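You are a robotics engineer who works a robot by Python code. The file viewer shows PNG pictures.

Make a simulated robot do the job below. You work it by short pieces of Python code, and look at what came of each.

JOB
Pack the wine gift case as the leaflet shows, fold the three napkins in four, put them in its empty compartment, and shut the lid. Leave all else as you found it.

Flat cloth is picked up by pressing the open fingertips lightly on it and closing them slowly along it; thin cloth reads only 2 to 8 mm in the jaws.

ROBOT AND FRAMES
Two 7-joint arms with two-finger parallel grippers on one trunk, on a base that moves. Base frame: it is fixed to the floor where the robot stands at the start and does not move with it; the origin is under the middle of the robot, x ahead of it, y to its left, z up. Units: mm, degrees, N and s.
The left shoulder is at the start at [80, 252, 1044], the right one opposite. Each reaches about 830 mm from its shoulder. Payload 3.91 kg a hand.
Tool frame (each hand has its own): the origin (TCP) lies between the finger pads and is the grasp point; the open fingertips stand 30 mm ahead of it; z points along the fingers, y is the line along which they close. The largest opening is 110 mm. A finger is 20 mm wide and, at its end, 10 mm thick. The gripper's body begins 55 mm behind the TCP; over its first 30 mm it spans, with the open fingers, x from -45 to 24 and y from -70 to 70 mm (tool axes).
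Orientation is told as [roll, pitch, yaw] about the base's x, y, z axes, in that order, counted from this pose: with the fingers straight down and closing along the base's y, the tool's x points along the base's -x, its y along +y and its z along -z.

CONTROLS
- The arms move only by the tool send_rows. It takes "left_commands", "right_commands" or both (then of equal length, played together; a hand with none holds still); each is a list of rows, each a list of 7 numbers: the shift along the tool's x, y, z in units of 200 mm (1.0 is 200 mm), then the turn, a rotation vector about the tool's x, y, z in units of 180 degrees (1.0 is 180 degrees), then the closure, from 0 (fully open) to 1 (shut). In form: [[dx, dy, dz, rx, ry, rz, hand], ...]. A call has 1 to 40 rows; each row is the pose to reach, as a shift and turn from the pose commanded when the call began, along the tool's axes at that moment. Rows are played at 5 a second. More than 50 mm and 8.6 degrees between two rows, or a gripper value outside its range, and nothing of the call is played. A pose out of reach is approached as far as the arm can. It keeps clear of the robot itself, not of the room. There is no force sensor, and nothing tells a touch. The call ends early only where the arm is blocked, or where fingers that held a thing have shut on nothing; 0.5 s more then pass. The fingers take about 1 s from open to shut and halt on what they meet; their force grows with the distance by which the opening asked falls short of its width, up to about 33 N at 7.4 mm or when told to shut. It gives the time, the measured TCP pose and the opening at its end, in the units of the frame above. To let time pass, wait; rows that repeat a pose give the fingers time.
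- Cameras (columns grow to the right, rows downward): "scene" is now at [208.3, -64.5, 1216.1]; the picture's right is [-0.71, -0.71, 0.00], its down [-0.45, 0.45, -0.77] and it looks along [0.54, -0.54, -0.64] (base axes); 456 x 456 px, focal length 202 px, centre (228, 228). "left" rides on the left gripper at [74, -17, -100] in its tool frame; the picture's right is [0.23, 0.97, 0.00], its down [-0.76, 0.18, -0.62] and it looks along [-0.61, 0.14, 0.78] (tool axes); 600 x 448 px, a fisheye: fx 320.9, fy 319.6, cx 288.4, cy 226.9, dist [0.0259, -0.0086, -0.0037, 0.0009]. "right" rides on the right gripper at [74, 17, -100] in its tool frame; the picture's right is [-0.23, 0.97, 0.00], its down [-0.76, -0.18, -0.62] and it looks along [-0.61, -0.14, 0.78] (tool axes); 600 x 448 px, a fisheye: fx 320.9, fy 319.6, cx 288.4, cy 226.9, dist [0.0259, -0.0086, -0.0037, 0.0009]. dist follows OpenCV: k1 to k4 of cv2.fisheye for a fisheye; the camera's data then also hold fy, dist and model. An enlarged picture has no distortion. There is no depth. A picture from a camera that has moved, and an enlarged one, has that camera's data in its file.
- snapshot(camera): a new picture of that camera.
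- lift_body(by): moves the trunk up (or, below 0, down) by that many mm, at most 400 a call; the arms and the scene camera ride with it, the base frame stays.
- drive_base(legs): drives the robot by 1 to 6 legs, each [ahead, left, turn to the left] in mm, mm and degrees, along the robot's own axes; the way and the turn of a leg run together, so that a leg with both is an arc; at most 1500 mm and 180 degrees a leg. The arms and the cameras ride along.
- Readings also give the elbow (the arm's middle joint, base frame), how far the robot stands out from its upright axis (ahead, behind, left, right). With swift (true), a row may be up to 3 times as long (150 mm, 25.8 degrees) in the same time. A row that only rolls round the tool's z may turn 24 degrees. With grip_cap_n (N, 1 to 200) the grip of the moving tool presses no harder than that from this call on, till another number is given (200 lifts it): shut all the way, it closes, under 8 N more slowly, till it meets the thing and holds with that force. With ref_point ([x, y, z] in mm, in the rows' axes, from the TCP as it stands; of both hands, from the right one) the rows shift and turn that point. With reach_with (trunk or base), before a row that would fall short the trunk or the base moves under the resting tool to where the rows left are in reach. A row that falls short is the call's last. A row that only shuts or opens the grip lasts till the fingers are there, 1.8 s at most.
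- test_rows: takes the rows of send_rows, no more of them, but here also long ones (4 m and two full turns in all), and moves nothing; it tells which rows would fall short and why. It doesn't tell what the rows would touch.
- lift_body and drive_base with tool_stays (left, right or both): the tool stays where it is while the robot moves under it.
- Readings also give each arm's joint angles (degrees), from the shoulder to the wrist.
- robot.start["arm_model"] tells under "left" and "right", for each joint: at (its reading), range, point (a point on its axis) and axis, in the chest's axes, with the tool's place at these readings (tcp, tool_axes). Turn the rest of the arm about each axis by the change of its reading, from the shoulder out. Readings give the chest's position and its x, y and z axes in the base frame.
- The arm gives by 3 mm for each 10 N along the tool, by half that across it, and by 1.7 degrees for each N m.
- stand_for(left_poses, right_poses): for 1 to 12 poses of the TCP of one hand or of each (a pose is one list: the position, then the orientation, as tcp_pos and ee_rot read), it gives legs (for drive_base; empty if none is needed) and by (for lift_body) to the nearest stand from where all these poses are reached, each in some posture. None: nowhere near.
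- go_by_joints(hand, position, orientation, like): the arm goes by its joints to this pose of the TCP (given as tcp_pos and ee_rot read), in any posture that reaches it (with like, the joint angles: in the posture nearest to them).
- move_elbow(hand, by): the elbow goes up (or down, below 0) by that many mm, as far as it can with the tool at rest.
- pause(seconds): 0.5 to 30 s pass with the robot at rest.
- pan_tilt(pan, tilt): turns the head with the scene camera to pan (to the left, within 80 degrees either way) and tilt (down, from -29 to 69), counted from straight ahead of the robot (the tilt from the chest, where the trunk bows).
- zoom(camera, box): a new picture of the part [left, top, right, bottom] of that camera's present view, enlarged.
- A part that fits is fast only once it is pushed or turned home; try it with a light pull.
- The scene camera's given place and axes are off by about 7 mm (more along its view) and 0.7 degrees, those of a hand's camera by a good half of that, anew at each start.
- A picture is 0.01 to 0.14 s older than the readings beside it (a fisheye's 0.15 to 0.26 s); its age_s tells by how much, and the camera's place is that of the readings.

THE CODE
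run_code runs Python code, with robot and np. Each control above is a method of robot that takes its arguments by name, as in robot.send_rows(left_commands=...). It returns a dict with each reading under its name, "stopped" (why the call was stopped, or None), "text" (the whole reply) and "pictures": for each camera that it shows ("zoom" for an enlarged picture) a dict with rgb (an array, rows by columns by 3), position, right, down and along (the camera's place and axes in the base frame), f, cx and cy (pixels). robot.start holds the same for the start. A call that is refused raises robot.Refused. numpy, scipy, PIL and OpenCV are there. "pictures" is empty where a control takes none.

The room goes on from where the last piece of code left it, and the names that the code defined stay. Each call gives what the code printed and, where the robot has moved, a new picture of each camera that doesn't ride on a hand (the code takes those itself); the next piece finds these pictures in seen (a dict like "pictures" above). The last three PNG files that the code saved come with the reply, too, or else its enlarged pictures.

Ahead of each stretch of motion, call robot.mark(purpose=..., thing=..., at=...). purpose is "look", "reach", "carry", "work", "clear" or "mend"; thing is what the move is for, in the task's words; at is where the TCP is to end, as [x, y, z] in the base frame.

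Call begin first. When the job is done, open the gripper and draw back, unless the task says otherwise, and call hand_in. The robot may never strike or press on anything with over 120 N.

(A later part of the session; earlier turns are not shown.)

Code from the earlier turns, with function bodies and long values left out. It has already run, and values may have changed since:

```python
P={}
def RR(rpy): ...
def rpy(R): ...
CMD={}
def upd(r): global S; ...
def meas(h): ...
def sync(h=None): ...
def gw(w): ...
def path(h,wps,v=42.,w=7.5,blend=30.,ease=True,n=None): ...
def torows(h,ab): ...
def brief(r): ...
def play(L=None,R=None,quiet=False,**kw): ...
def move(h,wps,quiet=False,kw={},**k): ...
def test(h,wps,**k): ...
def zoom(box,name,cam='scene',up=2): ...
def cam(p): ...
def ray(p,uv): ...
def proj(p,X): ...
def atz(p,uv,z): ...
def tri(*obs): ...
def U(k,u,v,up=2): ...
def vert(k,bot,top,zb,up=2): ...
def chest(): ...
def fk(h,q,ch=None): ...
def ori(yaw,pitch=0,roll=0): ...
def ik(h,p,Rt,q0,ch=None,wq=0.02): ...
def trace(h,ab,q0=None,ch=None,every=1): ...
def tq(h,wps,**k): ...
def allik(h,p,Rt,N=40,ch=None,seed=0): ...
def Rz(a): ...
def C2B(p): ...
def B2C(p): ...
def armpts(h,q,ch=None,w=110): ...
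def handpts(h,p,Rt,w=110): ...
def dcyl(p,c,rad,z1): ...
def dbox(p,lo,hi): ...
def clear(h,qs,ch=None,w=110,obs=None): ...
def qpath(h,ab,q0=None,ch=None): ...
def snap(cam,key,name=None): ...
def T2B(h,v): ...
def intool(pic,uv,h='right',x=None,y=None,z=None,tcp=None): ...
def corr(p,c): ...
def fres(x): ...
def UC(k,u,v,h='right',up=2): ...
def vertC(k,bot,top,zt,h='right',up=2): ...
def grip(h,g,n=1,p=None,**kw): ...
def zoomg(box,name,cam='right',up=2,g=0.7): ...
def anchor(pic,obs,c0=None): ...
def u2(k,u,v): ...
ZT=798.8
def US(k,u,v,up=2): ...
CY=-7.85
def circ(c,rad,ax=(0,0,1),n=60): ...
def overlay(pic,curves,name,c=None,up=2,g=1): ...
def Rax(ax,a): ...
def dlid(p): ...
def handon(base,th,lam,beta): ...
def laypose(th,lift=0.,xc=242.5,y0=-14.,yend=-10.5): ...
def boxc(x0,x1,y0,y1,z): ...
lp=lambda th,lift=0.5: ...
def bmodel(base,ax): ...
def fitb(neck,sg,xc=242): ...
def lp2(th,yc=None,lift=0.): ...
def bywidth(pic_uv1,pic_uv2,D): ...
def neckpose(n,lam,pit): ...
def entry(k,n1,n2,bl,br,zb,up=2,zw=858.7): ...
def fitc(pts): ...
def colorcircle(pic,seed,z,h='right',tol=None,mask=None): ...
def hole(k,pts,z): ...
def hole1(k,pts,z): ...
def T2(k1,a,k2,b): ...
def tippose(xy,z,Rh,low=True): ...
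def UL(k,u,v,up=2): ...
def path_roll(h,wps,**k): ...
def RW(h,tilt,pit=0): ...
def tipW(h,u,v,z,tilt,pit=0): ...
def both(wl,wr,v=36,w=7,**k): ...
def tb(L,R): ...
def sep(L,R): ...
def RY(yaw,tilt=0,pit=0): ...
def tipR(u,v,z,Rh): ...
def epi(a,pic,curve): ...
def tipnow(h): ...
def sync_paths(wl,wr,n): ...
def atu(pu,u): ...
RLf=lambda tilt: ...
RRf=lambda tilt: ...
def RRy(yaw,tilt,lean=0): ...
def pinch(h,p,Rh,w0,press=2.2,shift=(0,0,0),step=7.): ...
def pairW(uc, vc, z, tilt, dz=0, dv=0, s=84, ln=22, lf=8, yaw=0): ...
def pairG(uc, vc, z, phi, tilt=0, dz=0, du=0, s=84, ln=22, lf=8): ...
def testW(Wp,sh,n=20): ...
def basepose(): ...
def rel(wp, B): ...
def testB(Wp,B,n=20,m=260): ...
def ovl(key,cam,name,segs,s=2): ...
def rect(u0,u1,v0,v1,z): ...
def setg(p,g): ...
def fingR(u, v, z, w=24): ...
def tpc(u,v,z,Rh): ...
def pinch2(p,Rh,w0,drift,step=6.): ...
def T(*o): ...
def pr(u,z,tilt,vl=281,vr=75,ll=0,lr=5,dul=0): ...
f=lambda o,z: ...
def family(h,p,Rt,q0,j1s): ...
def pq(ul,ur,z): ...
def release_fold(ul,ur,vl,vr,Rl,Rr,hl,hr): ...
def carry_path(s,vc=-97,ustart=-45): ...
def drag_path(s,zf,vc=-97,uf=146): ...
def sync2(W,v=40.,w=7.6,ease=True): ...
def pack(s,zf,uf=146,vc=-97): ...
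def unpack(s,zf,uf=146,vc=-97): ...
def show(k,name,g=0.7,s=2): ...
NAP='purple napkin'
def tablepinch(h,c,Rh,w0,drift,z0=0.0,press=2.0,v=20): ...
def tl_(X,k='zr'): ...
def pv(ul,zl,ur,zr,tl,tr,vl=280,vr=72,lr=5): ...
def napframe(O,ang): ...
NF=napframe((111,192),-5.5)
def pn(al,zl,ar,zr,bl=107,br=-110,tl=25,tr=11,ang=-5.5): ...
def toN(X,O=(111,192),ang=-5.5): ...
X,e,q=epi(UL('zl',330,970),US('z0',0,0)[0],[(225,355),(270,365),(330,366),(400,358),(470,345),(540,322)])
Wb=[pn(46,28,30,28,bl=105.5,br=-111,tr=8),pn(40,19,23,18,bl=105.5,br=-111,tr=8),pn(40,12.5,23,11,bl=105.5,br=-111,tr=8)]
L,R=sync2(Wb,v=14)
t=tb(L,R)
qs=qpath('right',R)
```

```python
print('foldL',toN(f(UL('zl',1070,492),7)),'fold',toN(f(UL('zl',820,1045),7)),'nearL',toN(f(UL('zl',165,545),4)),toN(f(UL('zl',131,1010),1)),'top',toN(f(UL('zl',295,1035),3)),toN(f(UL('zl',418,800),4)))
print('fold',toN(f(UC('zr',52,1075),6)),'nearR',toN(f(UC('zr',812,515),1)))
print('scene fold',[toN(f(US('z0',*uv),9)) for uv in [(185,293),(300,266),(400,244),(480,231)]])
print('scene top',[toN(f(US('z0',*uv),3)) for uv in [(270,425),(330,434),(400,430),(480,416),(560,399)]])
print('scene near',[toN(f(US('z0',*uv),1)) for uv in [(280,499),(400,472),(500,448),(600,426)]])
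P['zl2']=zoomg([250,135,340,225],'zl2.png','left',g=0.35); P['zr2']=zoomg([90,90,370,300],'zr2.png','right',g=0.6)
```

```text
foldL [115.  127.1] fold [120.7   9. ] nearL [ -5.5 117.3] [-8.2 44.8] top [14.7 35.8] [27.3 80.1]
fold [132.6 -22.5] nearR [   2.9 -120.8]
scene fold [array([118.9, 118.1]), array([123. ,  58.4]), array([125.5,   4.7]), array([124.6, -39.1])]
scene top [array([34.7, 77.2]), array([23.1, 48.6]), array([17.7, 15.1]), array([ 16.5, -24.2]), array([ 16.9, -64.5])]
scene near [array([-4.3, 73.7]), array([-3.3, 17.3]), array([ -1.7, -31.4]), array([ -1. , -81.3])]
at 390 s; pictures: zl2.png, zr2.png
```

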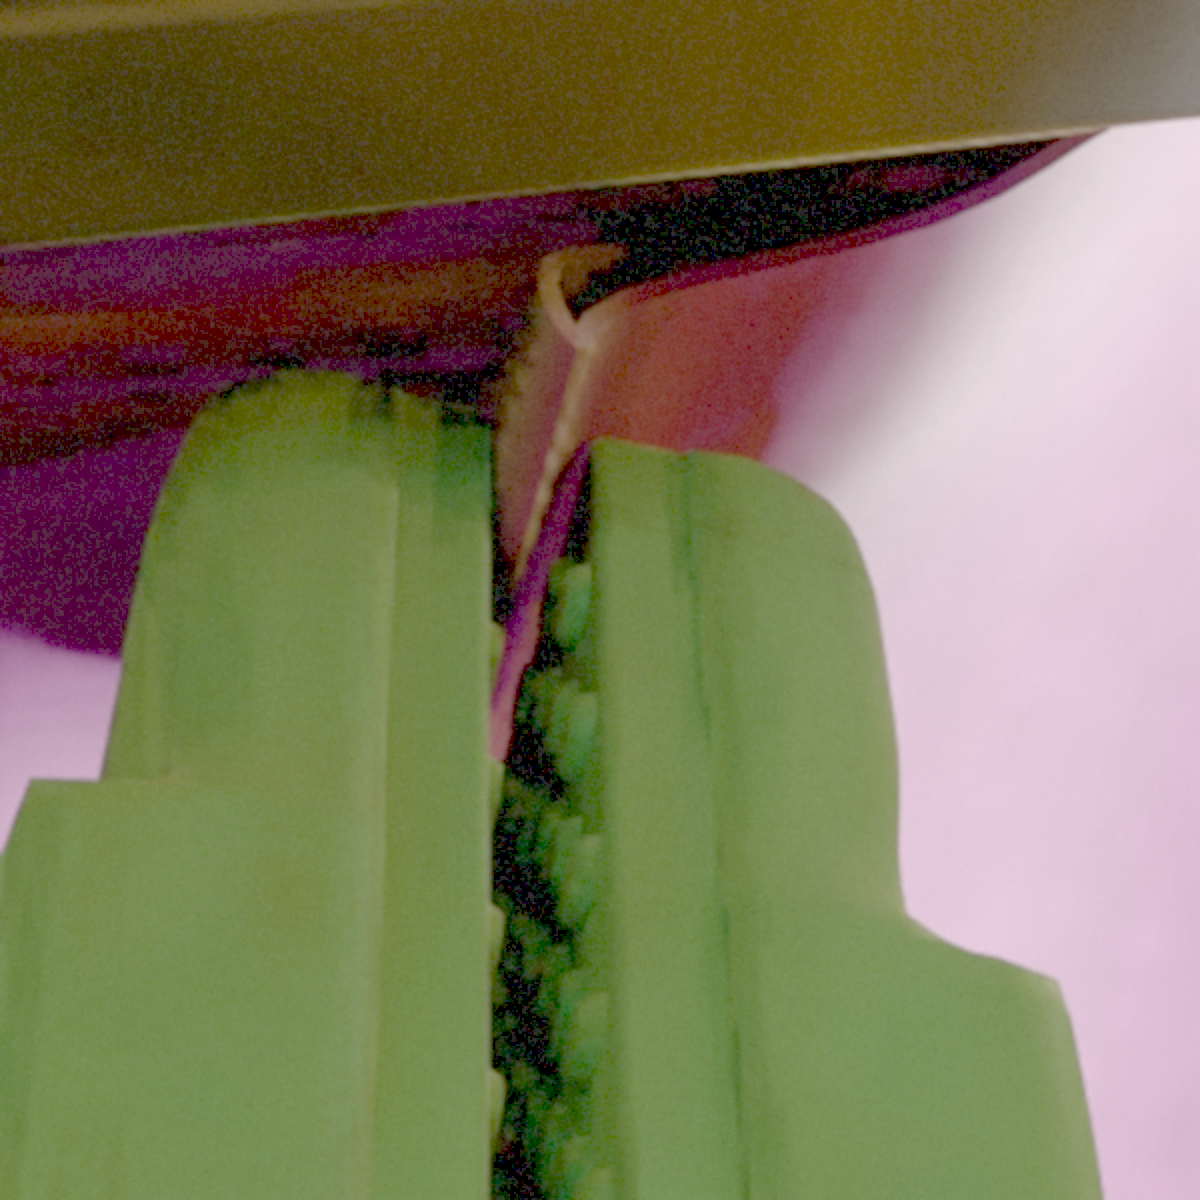

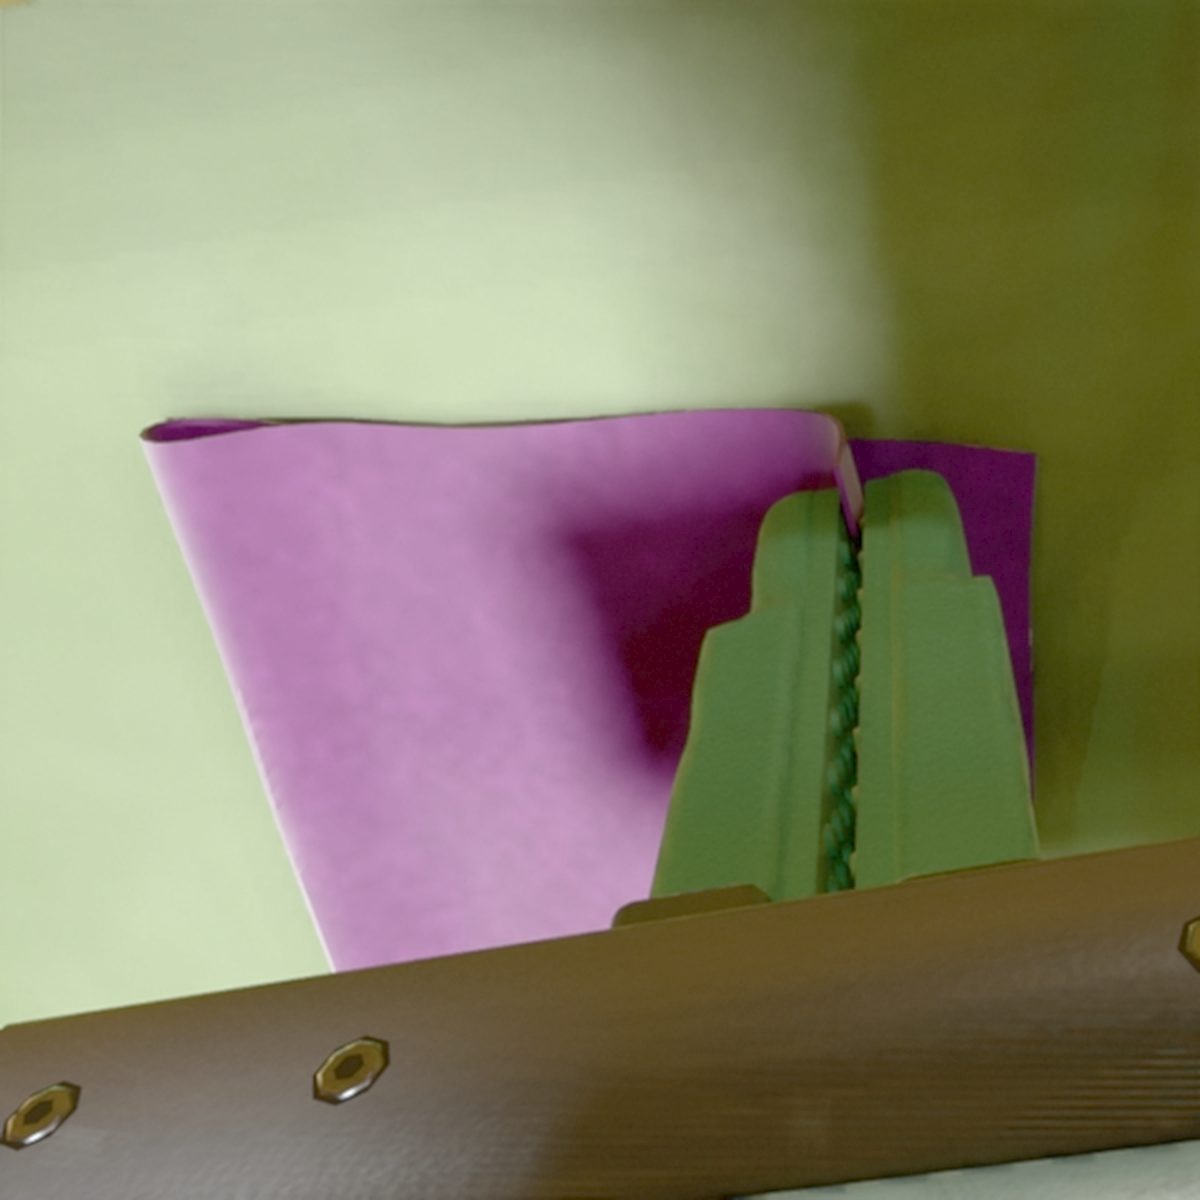

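```python
def pl(a,z,tl,b=104,g=1.): return (*tipR(*NF(a,b),z,Rz(-5.5)@RY(-90,tl,0)),g)
wl=[pl(41,22,12),pl(40,22,-14),pl(42,10,-16),pl(46,6,-8)]
L=path('left',wl,v=14,w=7,blend=4); t=robot.test_rows(left_commands=torows('left',L))['text']; print(len(L),t)
if 'every row' in t:
    robot.mark(purpose='work',thing=NAP,at=list(L[-1][0]))
    r=play(L=L)
    P['zl2']=zoomg([230,110,360,240],'zl2.png','left',g=0.4)
```

```text
10 every row is in reach
t=392.3 stopped=None
 left: [731.1 -56.  834.3] [  -8.    -0.2 -103.3] w=2.2 q=[ 115.5   36.7 -103.5  104.5   91.8  -78.4  -19.9] elb=[ 701.9  232.  1100.1]
 right: [ 651.6 -254.   839.6] [-8.1  9.4 85.4] w=1.7 q=[ 117.8   17.6 -106.4  109.9 -105.6   82.8  172.6] elb=[ 531.  -502.1 1110. ]
at 392 s; pictures: scene, zl2.png
```

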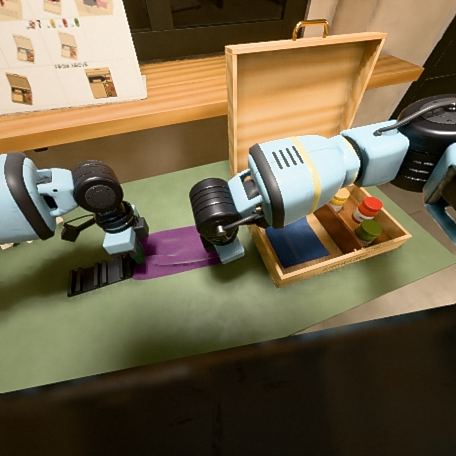

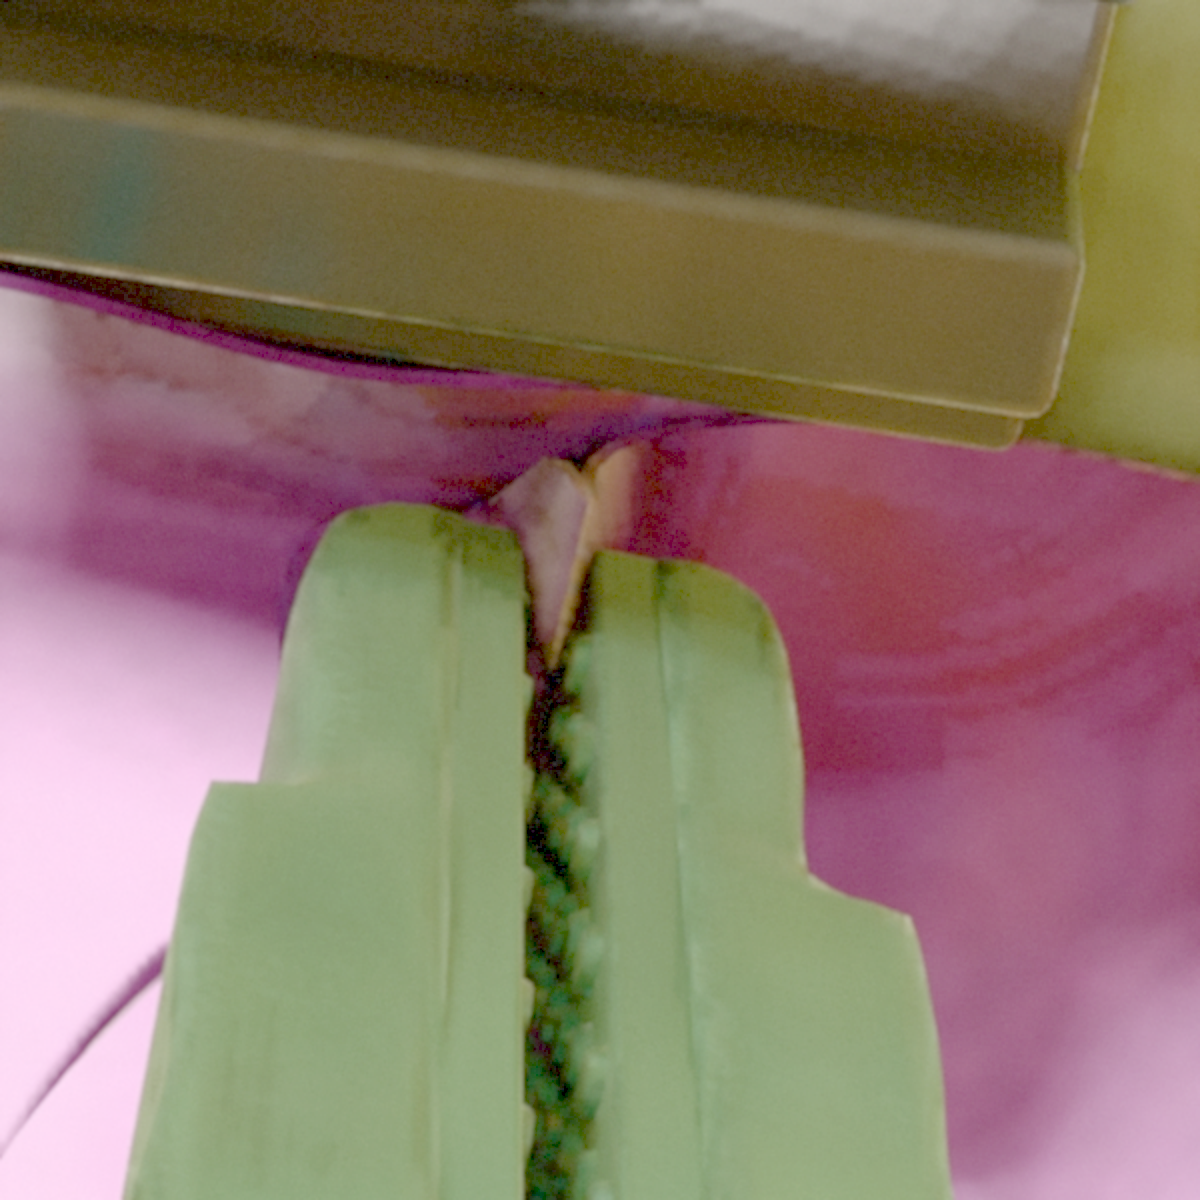

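```python
import inspect
snap('left','l0'); snap('right','r0'); ovl('l0','left','a.png',[]); ovl('r0','right','b.png',[]); P['z0']=zoom([80,130,280,330],'z0.png')
print(tipnow('left'),tipnow('right'))
```

```text
[166.8 291.1   6. ] [123.3  79.3  11. ]
at 392 s; pictures: a.png, b.png, z0.png
```

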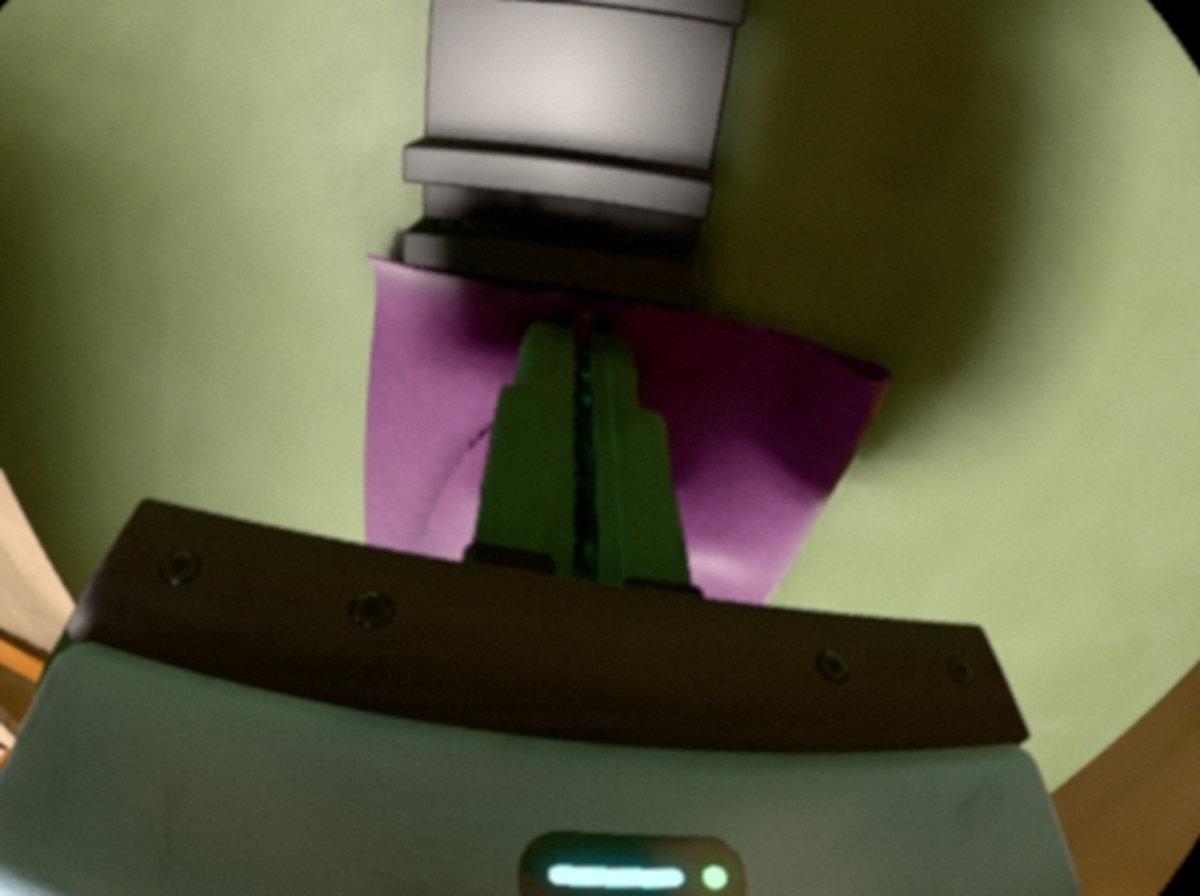

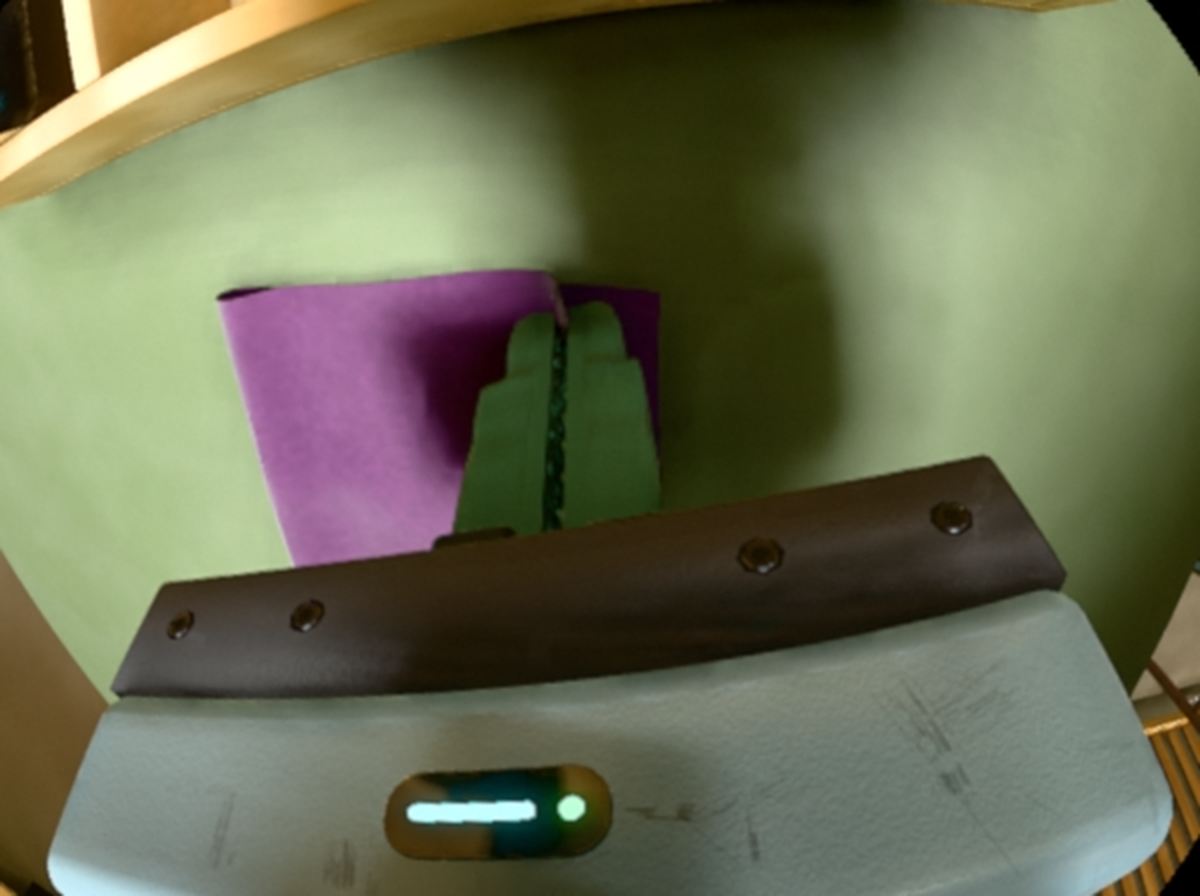

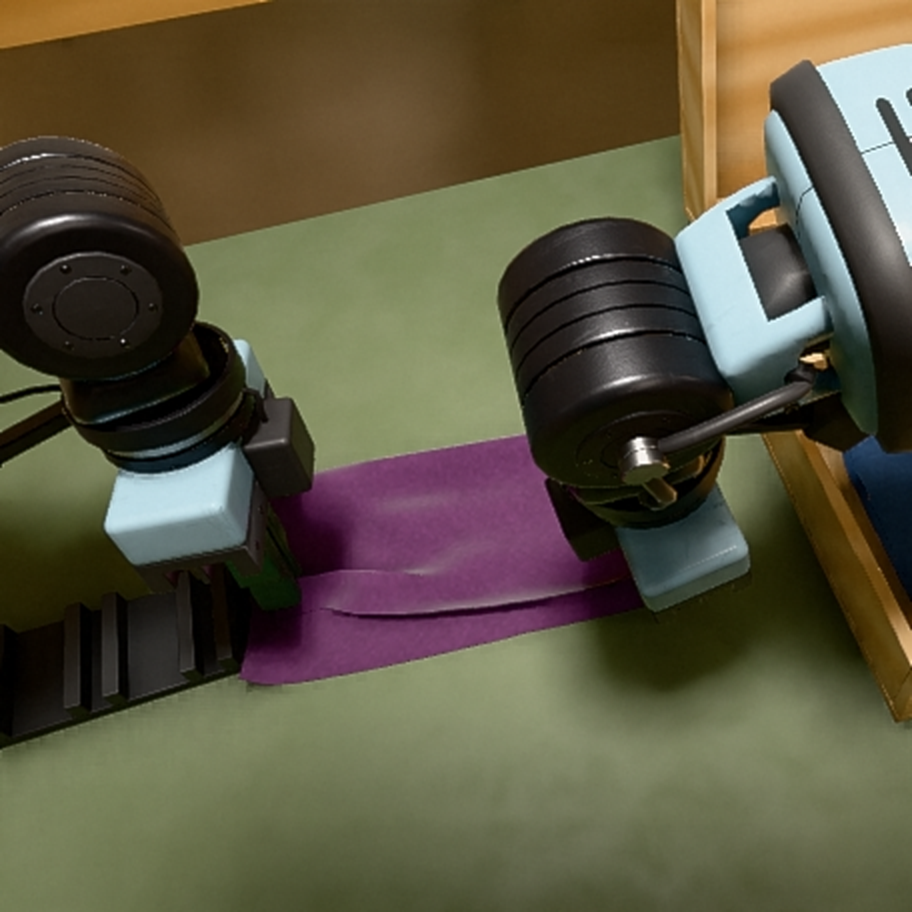

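```python
NAP='purple napkin'
L=[pl(45.5,3.5,-3,b=103.3),pl(45,1.4,2,b=102.6),pl(41,1.4,2,b=102.6,g=gw(11)),pl(36,1.4,2,b=102.6,g=gw(20)),pl(32.5,1.4,2,b=102.6,g=gw(27)),pl(29,1.4,2,b=102.6,g=gw(34))]
print(robot.test_rows(left_commands=torows('left',L))['text'])
robot.mark(purpose='work',thing=NAP,at=list(L[-1][0]))
r=play(L=L)
print(meas('left')[0]-CMD['left']['p'])
snap('left','l0'); ovl('l0','left','a.png',[]); P['z0']=zoom([100,220,220,300],'z0.png')
```

```text
every row is in reach
t=393.8 stopped=None
 left: [709.4 -52.3 831.1] [   2.    -0.1 -103.2] w=33.7 q=[ 116.7   39.3 -106.3  116.4   79.   -74.7   -7.9] elb=[ 697.9  247.2 1103.9]
 right: [ 651.5 -254.2  839.6] [-8.1  9.4 85.4] w=1.7 q=[ 117.8   17.6 -106.4  109.9 -105.6   82.9  172.6] elb=[ 531.  -502.1 1110. ]
[-0.3  0.3  0.9]
at 394 s; pictures: scene, a.png, z0.png
```

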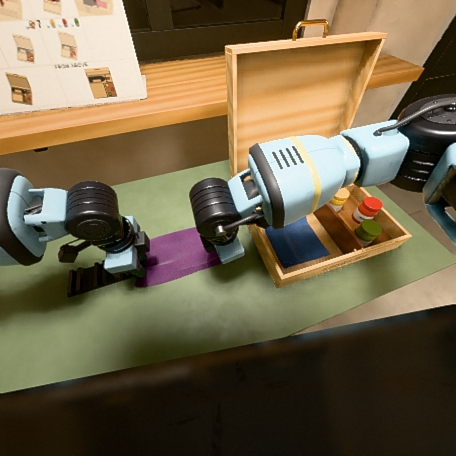

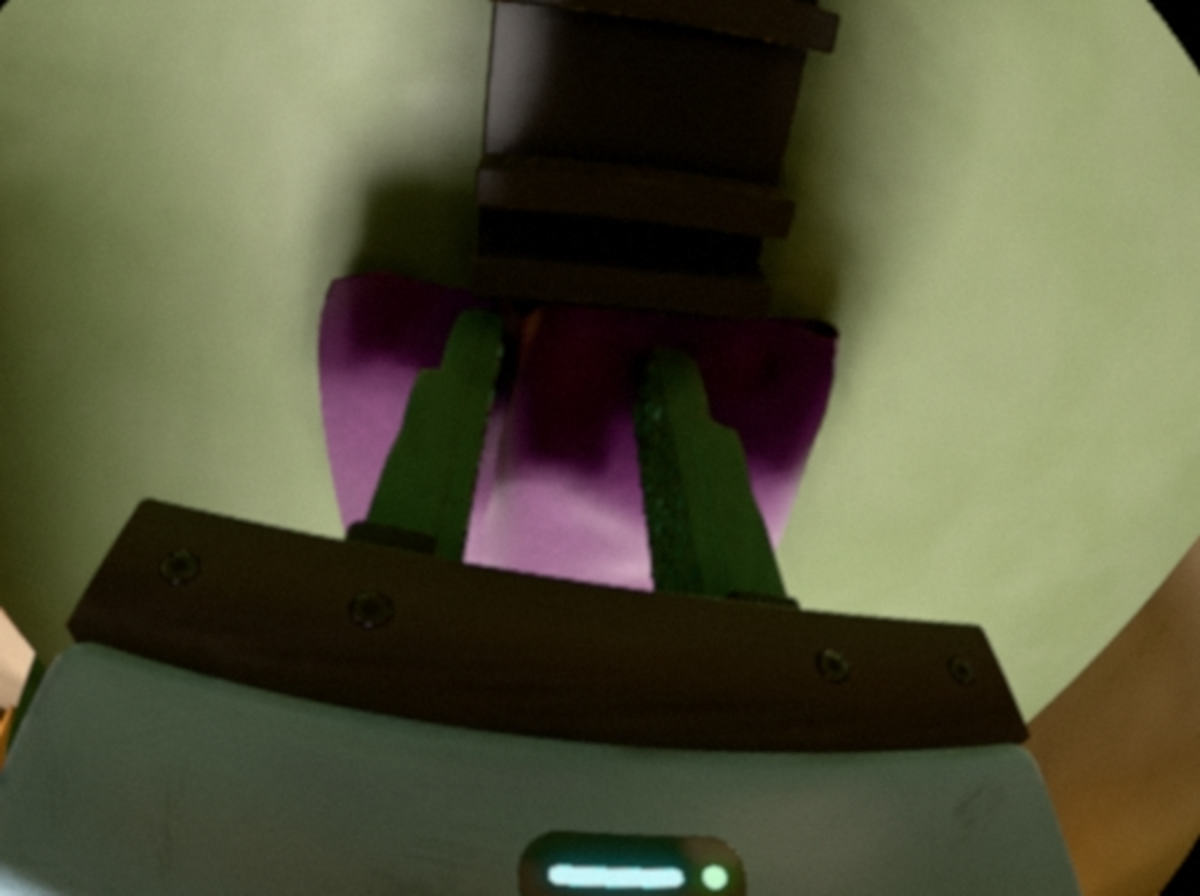

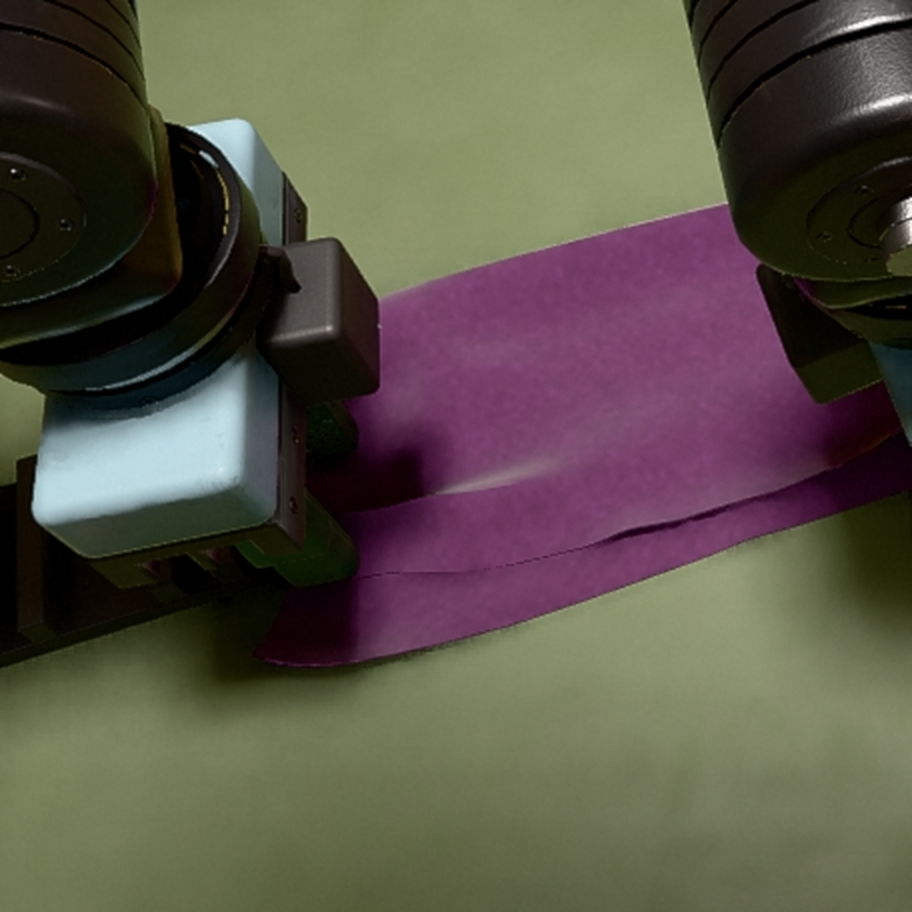

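```python
P['zl']=zoomg([140,100,440,300],'zl.png',cam='left',g=0.5)
for nm,px in dict(lowL=(258,655),low2=(330,666),low3=(500,632),low4=(700,556),low5=(900,497),top1=(360,574),top2=(480,572),top3=(620,535),top4=(800,483),fold1=(385,298),fold2=(550,243),fold3=(720,206)).items():
    print(nm,toN(atz(*US('z0',*px),ZT+2)))
```

```text
lowL [ 581.7 -160.8]
low2 [ 570.4 -181.1]
low3 [ 562.6 -231.9]
low4 [ 565.  -296.4]
low5 [ 561.7 -363.1]
top1 [ 597.3 -193.8]
top2 [ 584.4 -229.6]
top3 [ 581.  -274.1]
top4 [ 578.  -333.9]
fold1 [ 699.1 -216.4]
fold2 [ 701.8 -276.3]
fold3 [ 696.  -338.9]
at 394 s; pictures: zl.png
```

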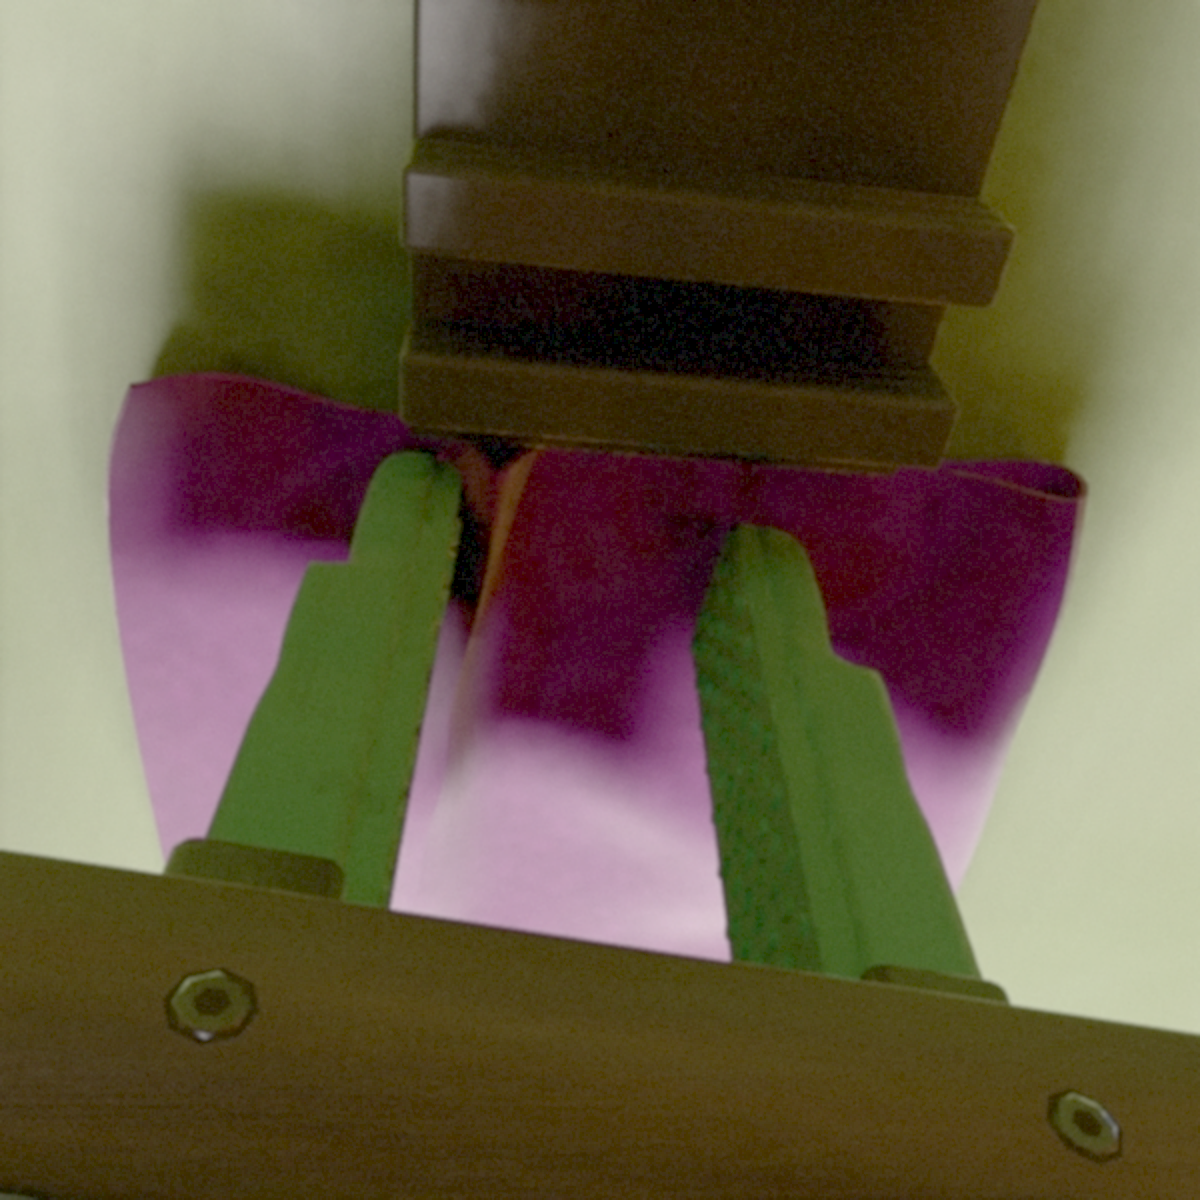

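```python
for nm,px in dict(lowL=(258,655),low2=(330,666),low3=(500,632),low4=(700,556),low5=(900,497),top1=(360,574),top2=(480,572),top3=(620,535),top4=(800,483),fold1=(385,298),fold2=(550,243),fold3=(720,206)).items():
    print(nm,toN(f(US('z0',*px),2)))
print(toN(f(UL('zl',132,384),2)),toN(f(UL('zl',1085,490),4)),toN(f(UL('zl',520,455),10)),toN(f(UL('zl',430,450),2)))
print(T(UL('zl',132,384),US('z0',258,655)))
```

```text
lowL [-12.8 122.5]
low2 [-21.3 100.9]
low3 [-21.9  49.5]
low4 [-10.9 -14.2]
low5 [ -5.  -80.6]
top1 [ 7.1 92. ]
top2 [-0.7 54.8]
top3 [ 2.  10.1]
top4 [  7.2 -49.4]
fold1 [111.1  83.4]
fold2 [122.   24.5]
fold3 [124.7 -38.3]
[-27.2 115.6] [ 90.3 127.4] [ 18.6 120.1] [  8.2 114.6]
(array([101.4, 313.1,  14.8]), array([3.3, 3.3]))
at 394 s; pictures: none, as the robot has not moved
```

```python
L=[pl(29,8,2,b=102,g=gw(34)),pl(27,22,4,b=99,g=gw(34)),pl(25,36,6,b=94,g=gw(34))]
robot.mark(purpose='clear',thing=NAP,at=list(L[-1][0]))
r=play(L=L)
P['zl']=zoomg([140,100,440,300],'zl.png',cam='left',g=0.5); P['z0']=zoom([100,220,220,300],'z0.png')
```

```text
t=394.9 stopped=None
 left: [701.9 -58.8 864.9] [   5.7    0.1 -103.2] w=33.7 q=[ 120.5   39.1 -105.2  121.1   78.5  -77.1   -3.2] elb=[ 699.  245. 1124.]
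 right: [ 651.6 -254.1  839.7] [-8.1  9.4 85.4] w=1.7 q=[ 117.7   17.5 -106.4  109.8 -105.6   82.8  172.6] elb=[ 531.  -502.1 1110. ]
at 395 s; pictures: scene, zl.png, z0.png
```

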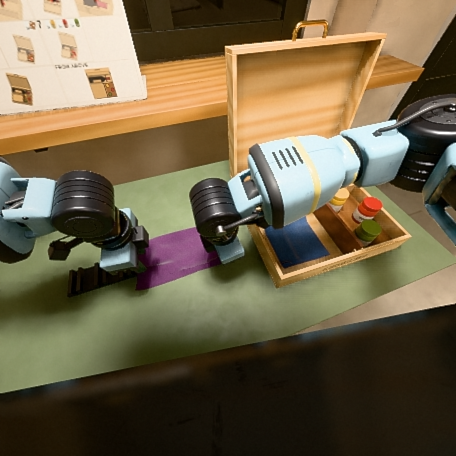

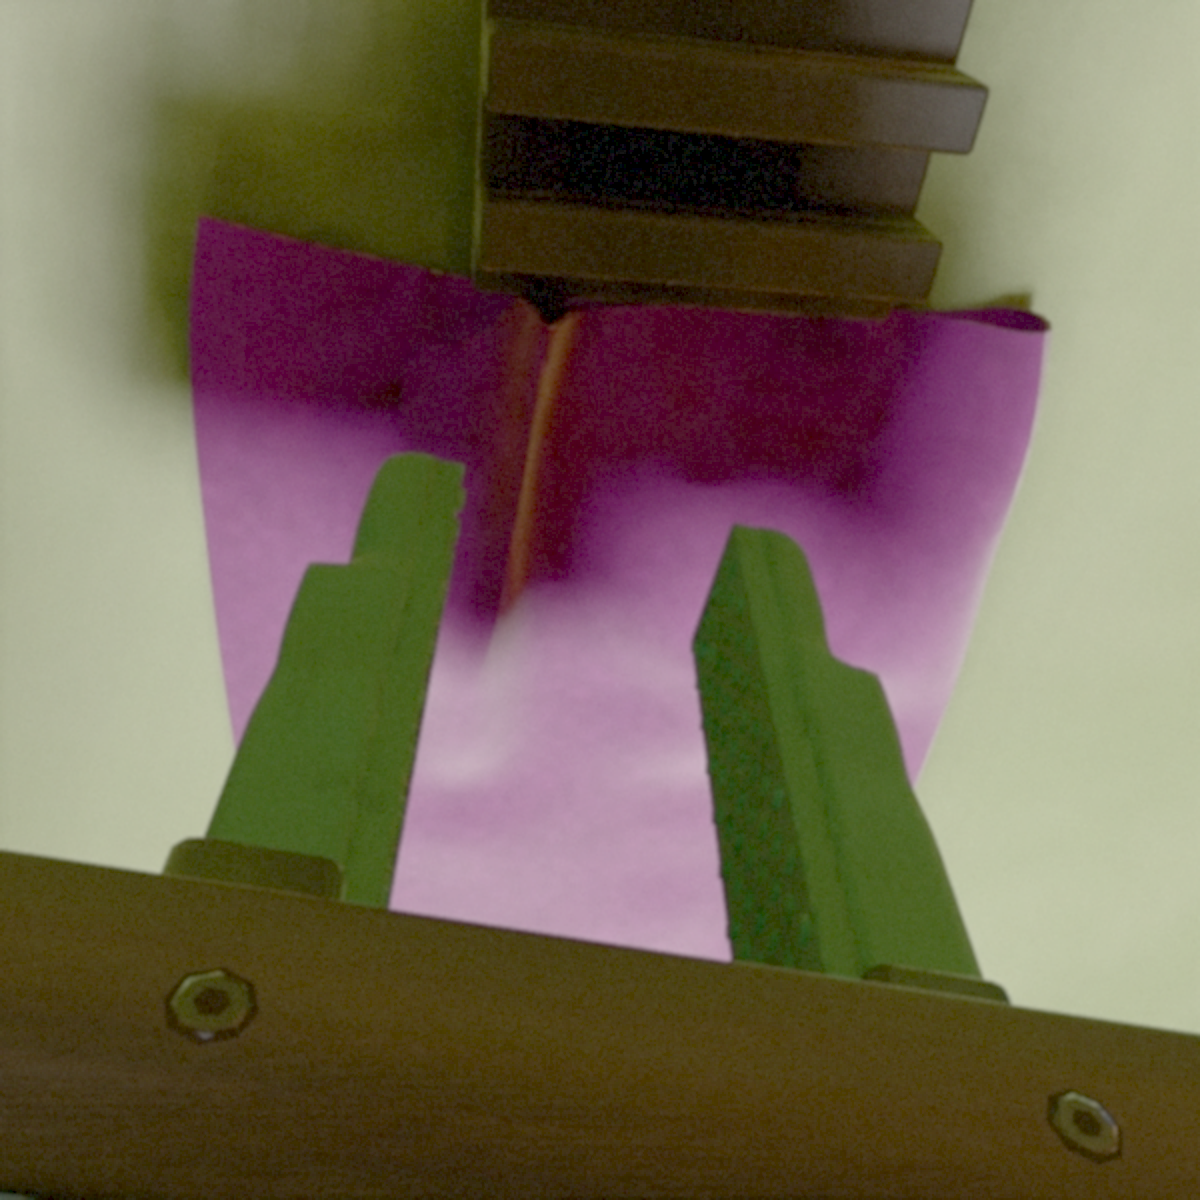

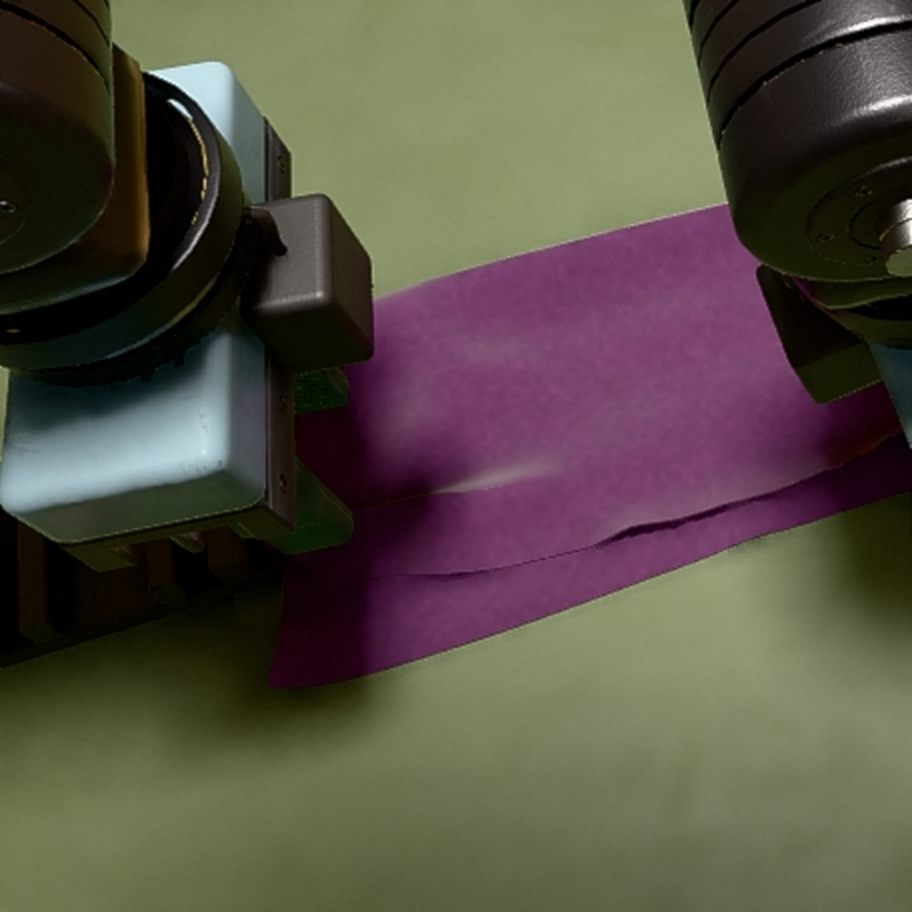

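```python
P['zl2']=zoomg([220,130,320,200],'zl2.png',cam='left',g=0.45)
print(toN(f(UL('zl',200,216),1.5)),'lowcorner',toN(f(UL('zl',1048,326),4)),'fold',toN(f(UL('zl',440,272),3)),'topcorner')
for z in (6,9,12,15): print(z,toN(f(UL('zl',553,323),z)))
print(T(UL('zl',200,216),US('z0',271,685)))
for nm,px in dict(lowL=(271,685),low2=(330,683),low3=(500,632),low4=(700,556),low5=(900,497),top0=(330,577),top1=(400,574),top2=(480,572),top3=(620,540),top4=(800,483),fold1=(385,298),fold2=(550,243),fold3=(720,206)).items():
    print(nm,toN(f(US('z0',*px),2)))
```

```text
[-28.6 118.4] lowcorner [ 93.8 127.7] fold [  3.6 117.7] topcorner
6 [ 20.1 114.8]
9 [ 19.7 115.8]
12 [ 19.2 116.9]
15 [ 18.8 117.9]
(array([ 96.1, 312.4,   5.8]), array([2., 2.]))
lowL [-23.2 118.6]
low2 [-26.5 101.1]
low3 [-21.9  49.7]
low4 [-10.7 -14.1]
low5 [ -4.9 -80.6]
top0 [  8.4 101.6]
top1 [ 4.5 79.8]
top2 [-0.6 55. ]
top3 [ 0.5 10.5]
top4 [  7.4 -49.4]
fold1 [111.5  83.7]
fold2 [122.3  24.6]
fold3 [125.1 -38.2]
at 395 s; pictures: zl2.png
```

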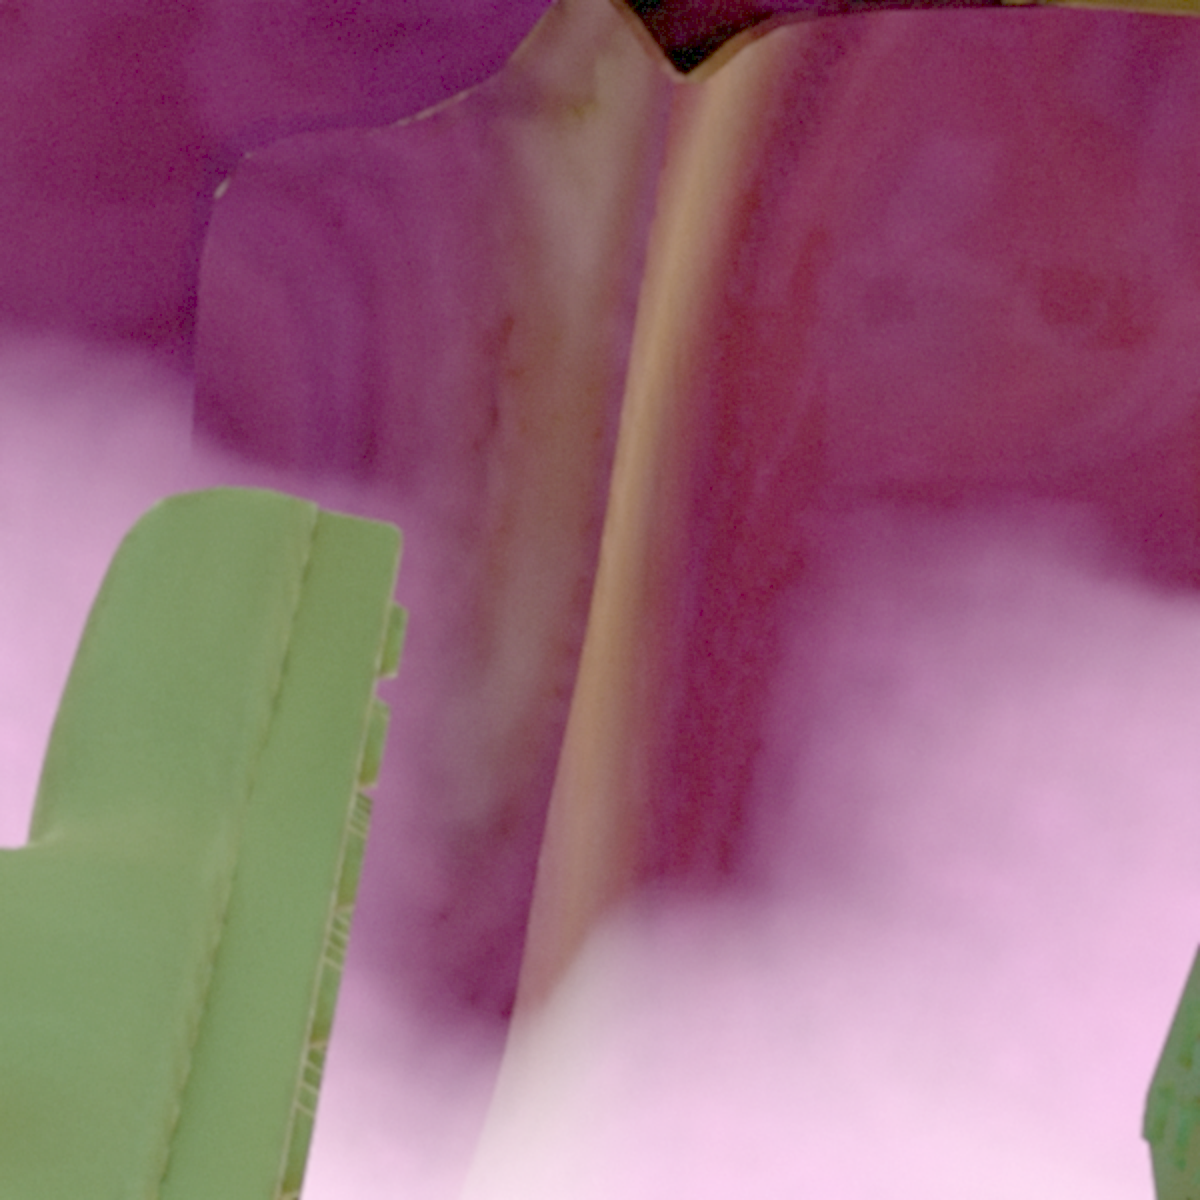

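```python
Rr=Rz(-5.5)@RY(100,8,8)
R=[(*tipR(*NF(23+du,-111),z,Rr),gw(w_)) for du,z,w_ in ((-0.5,12.5,11),(-1.5,14.5,20),(-7,21,20),(-13,35,22))]
RN=ori(CY+0,-22); RF=ori(CY+180,-8)
hl=(*tipR(107,190,40,RN),gw(38)); hr=(*tipR(214,187,52,RF),gw(38))
L=[(CMD['left']['p'],CMD['left']['R'],CMD['left']['g'])]*2+[pl(22,42,9,b=91,g=gw(34)),pl(16,52,14,b=87,g=gw(34))]
save={h:dict(CMD[h]) for h in CMD}; CMD['left']=dict(zip('pRg',L[-1])); CMD['right']=dict(zip('pRg',R[-1]))
L2,R2=both([(*tipR(118,262,62,RY(-76,20,-5)),gw(35)),hl],[(*tipR(121,93,62,RY(108,8,5)),gw(32)),hr],v=36,w=8,blend=15)
CMD.update(save); L+=L2; R+=R2
print(len(L),tb(L,R)); qs=qpath('right',R); print([round(fk('right',q)[2][3][2]) for q in qs]); print(np.round(qs[-1]))
```

```text
18 every row is in reach
[1101, 1099, 1088, 1079, 1083, 1090, 1094, 1094, 1093, 1092, 1091, 1090, 1089, 1087, 1086, 1086, 1085, 1085]
[112.  -4. -90.  62. -89.  92.  57.]
at 395 s; pictures: scene
```

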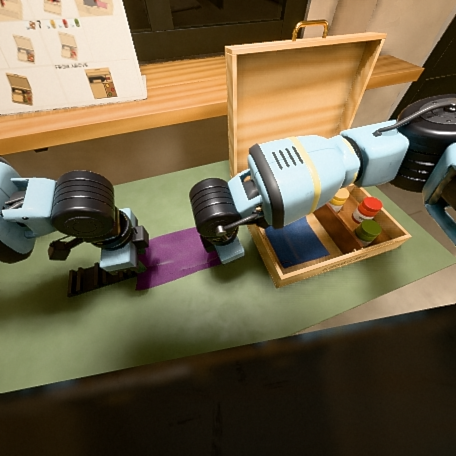

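```python
robot.mark(purpose='reach',thing=NAP,at=list(hl[0]))
r=play(L=L,R=R)
snap('left','l0'); snap('right','r0'); ovl('l0','left','a.png',[]); ovl('r0','right','b.png',[]); P['z0']=zoom([100,180,280,360],'z0.png')
```

```text
t=399.0 stopped=None
 left: [ 643.3 -145.   866.8] [  0.  -21.9  -7.9] w=36.8 q=[ 104.3   21.1  -92.2  125.5   54.8 -100.   110.9] elb=[ 706.   143.2 1041.2]
 right: [ 764.1 -164.4  881. ] [  0.2  -8.1 172.1] w=38.5 q=[112.9  -4.  -91.2  61.7 -87.6  91.3  57.4] elb=[ 569.2 -382.  1088.8]
at 399 s; pictures: scene, a.png, b.png, z0.png
```

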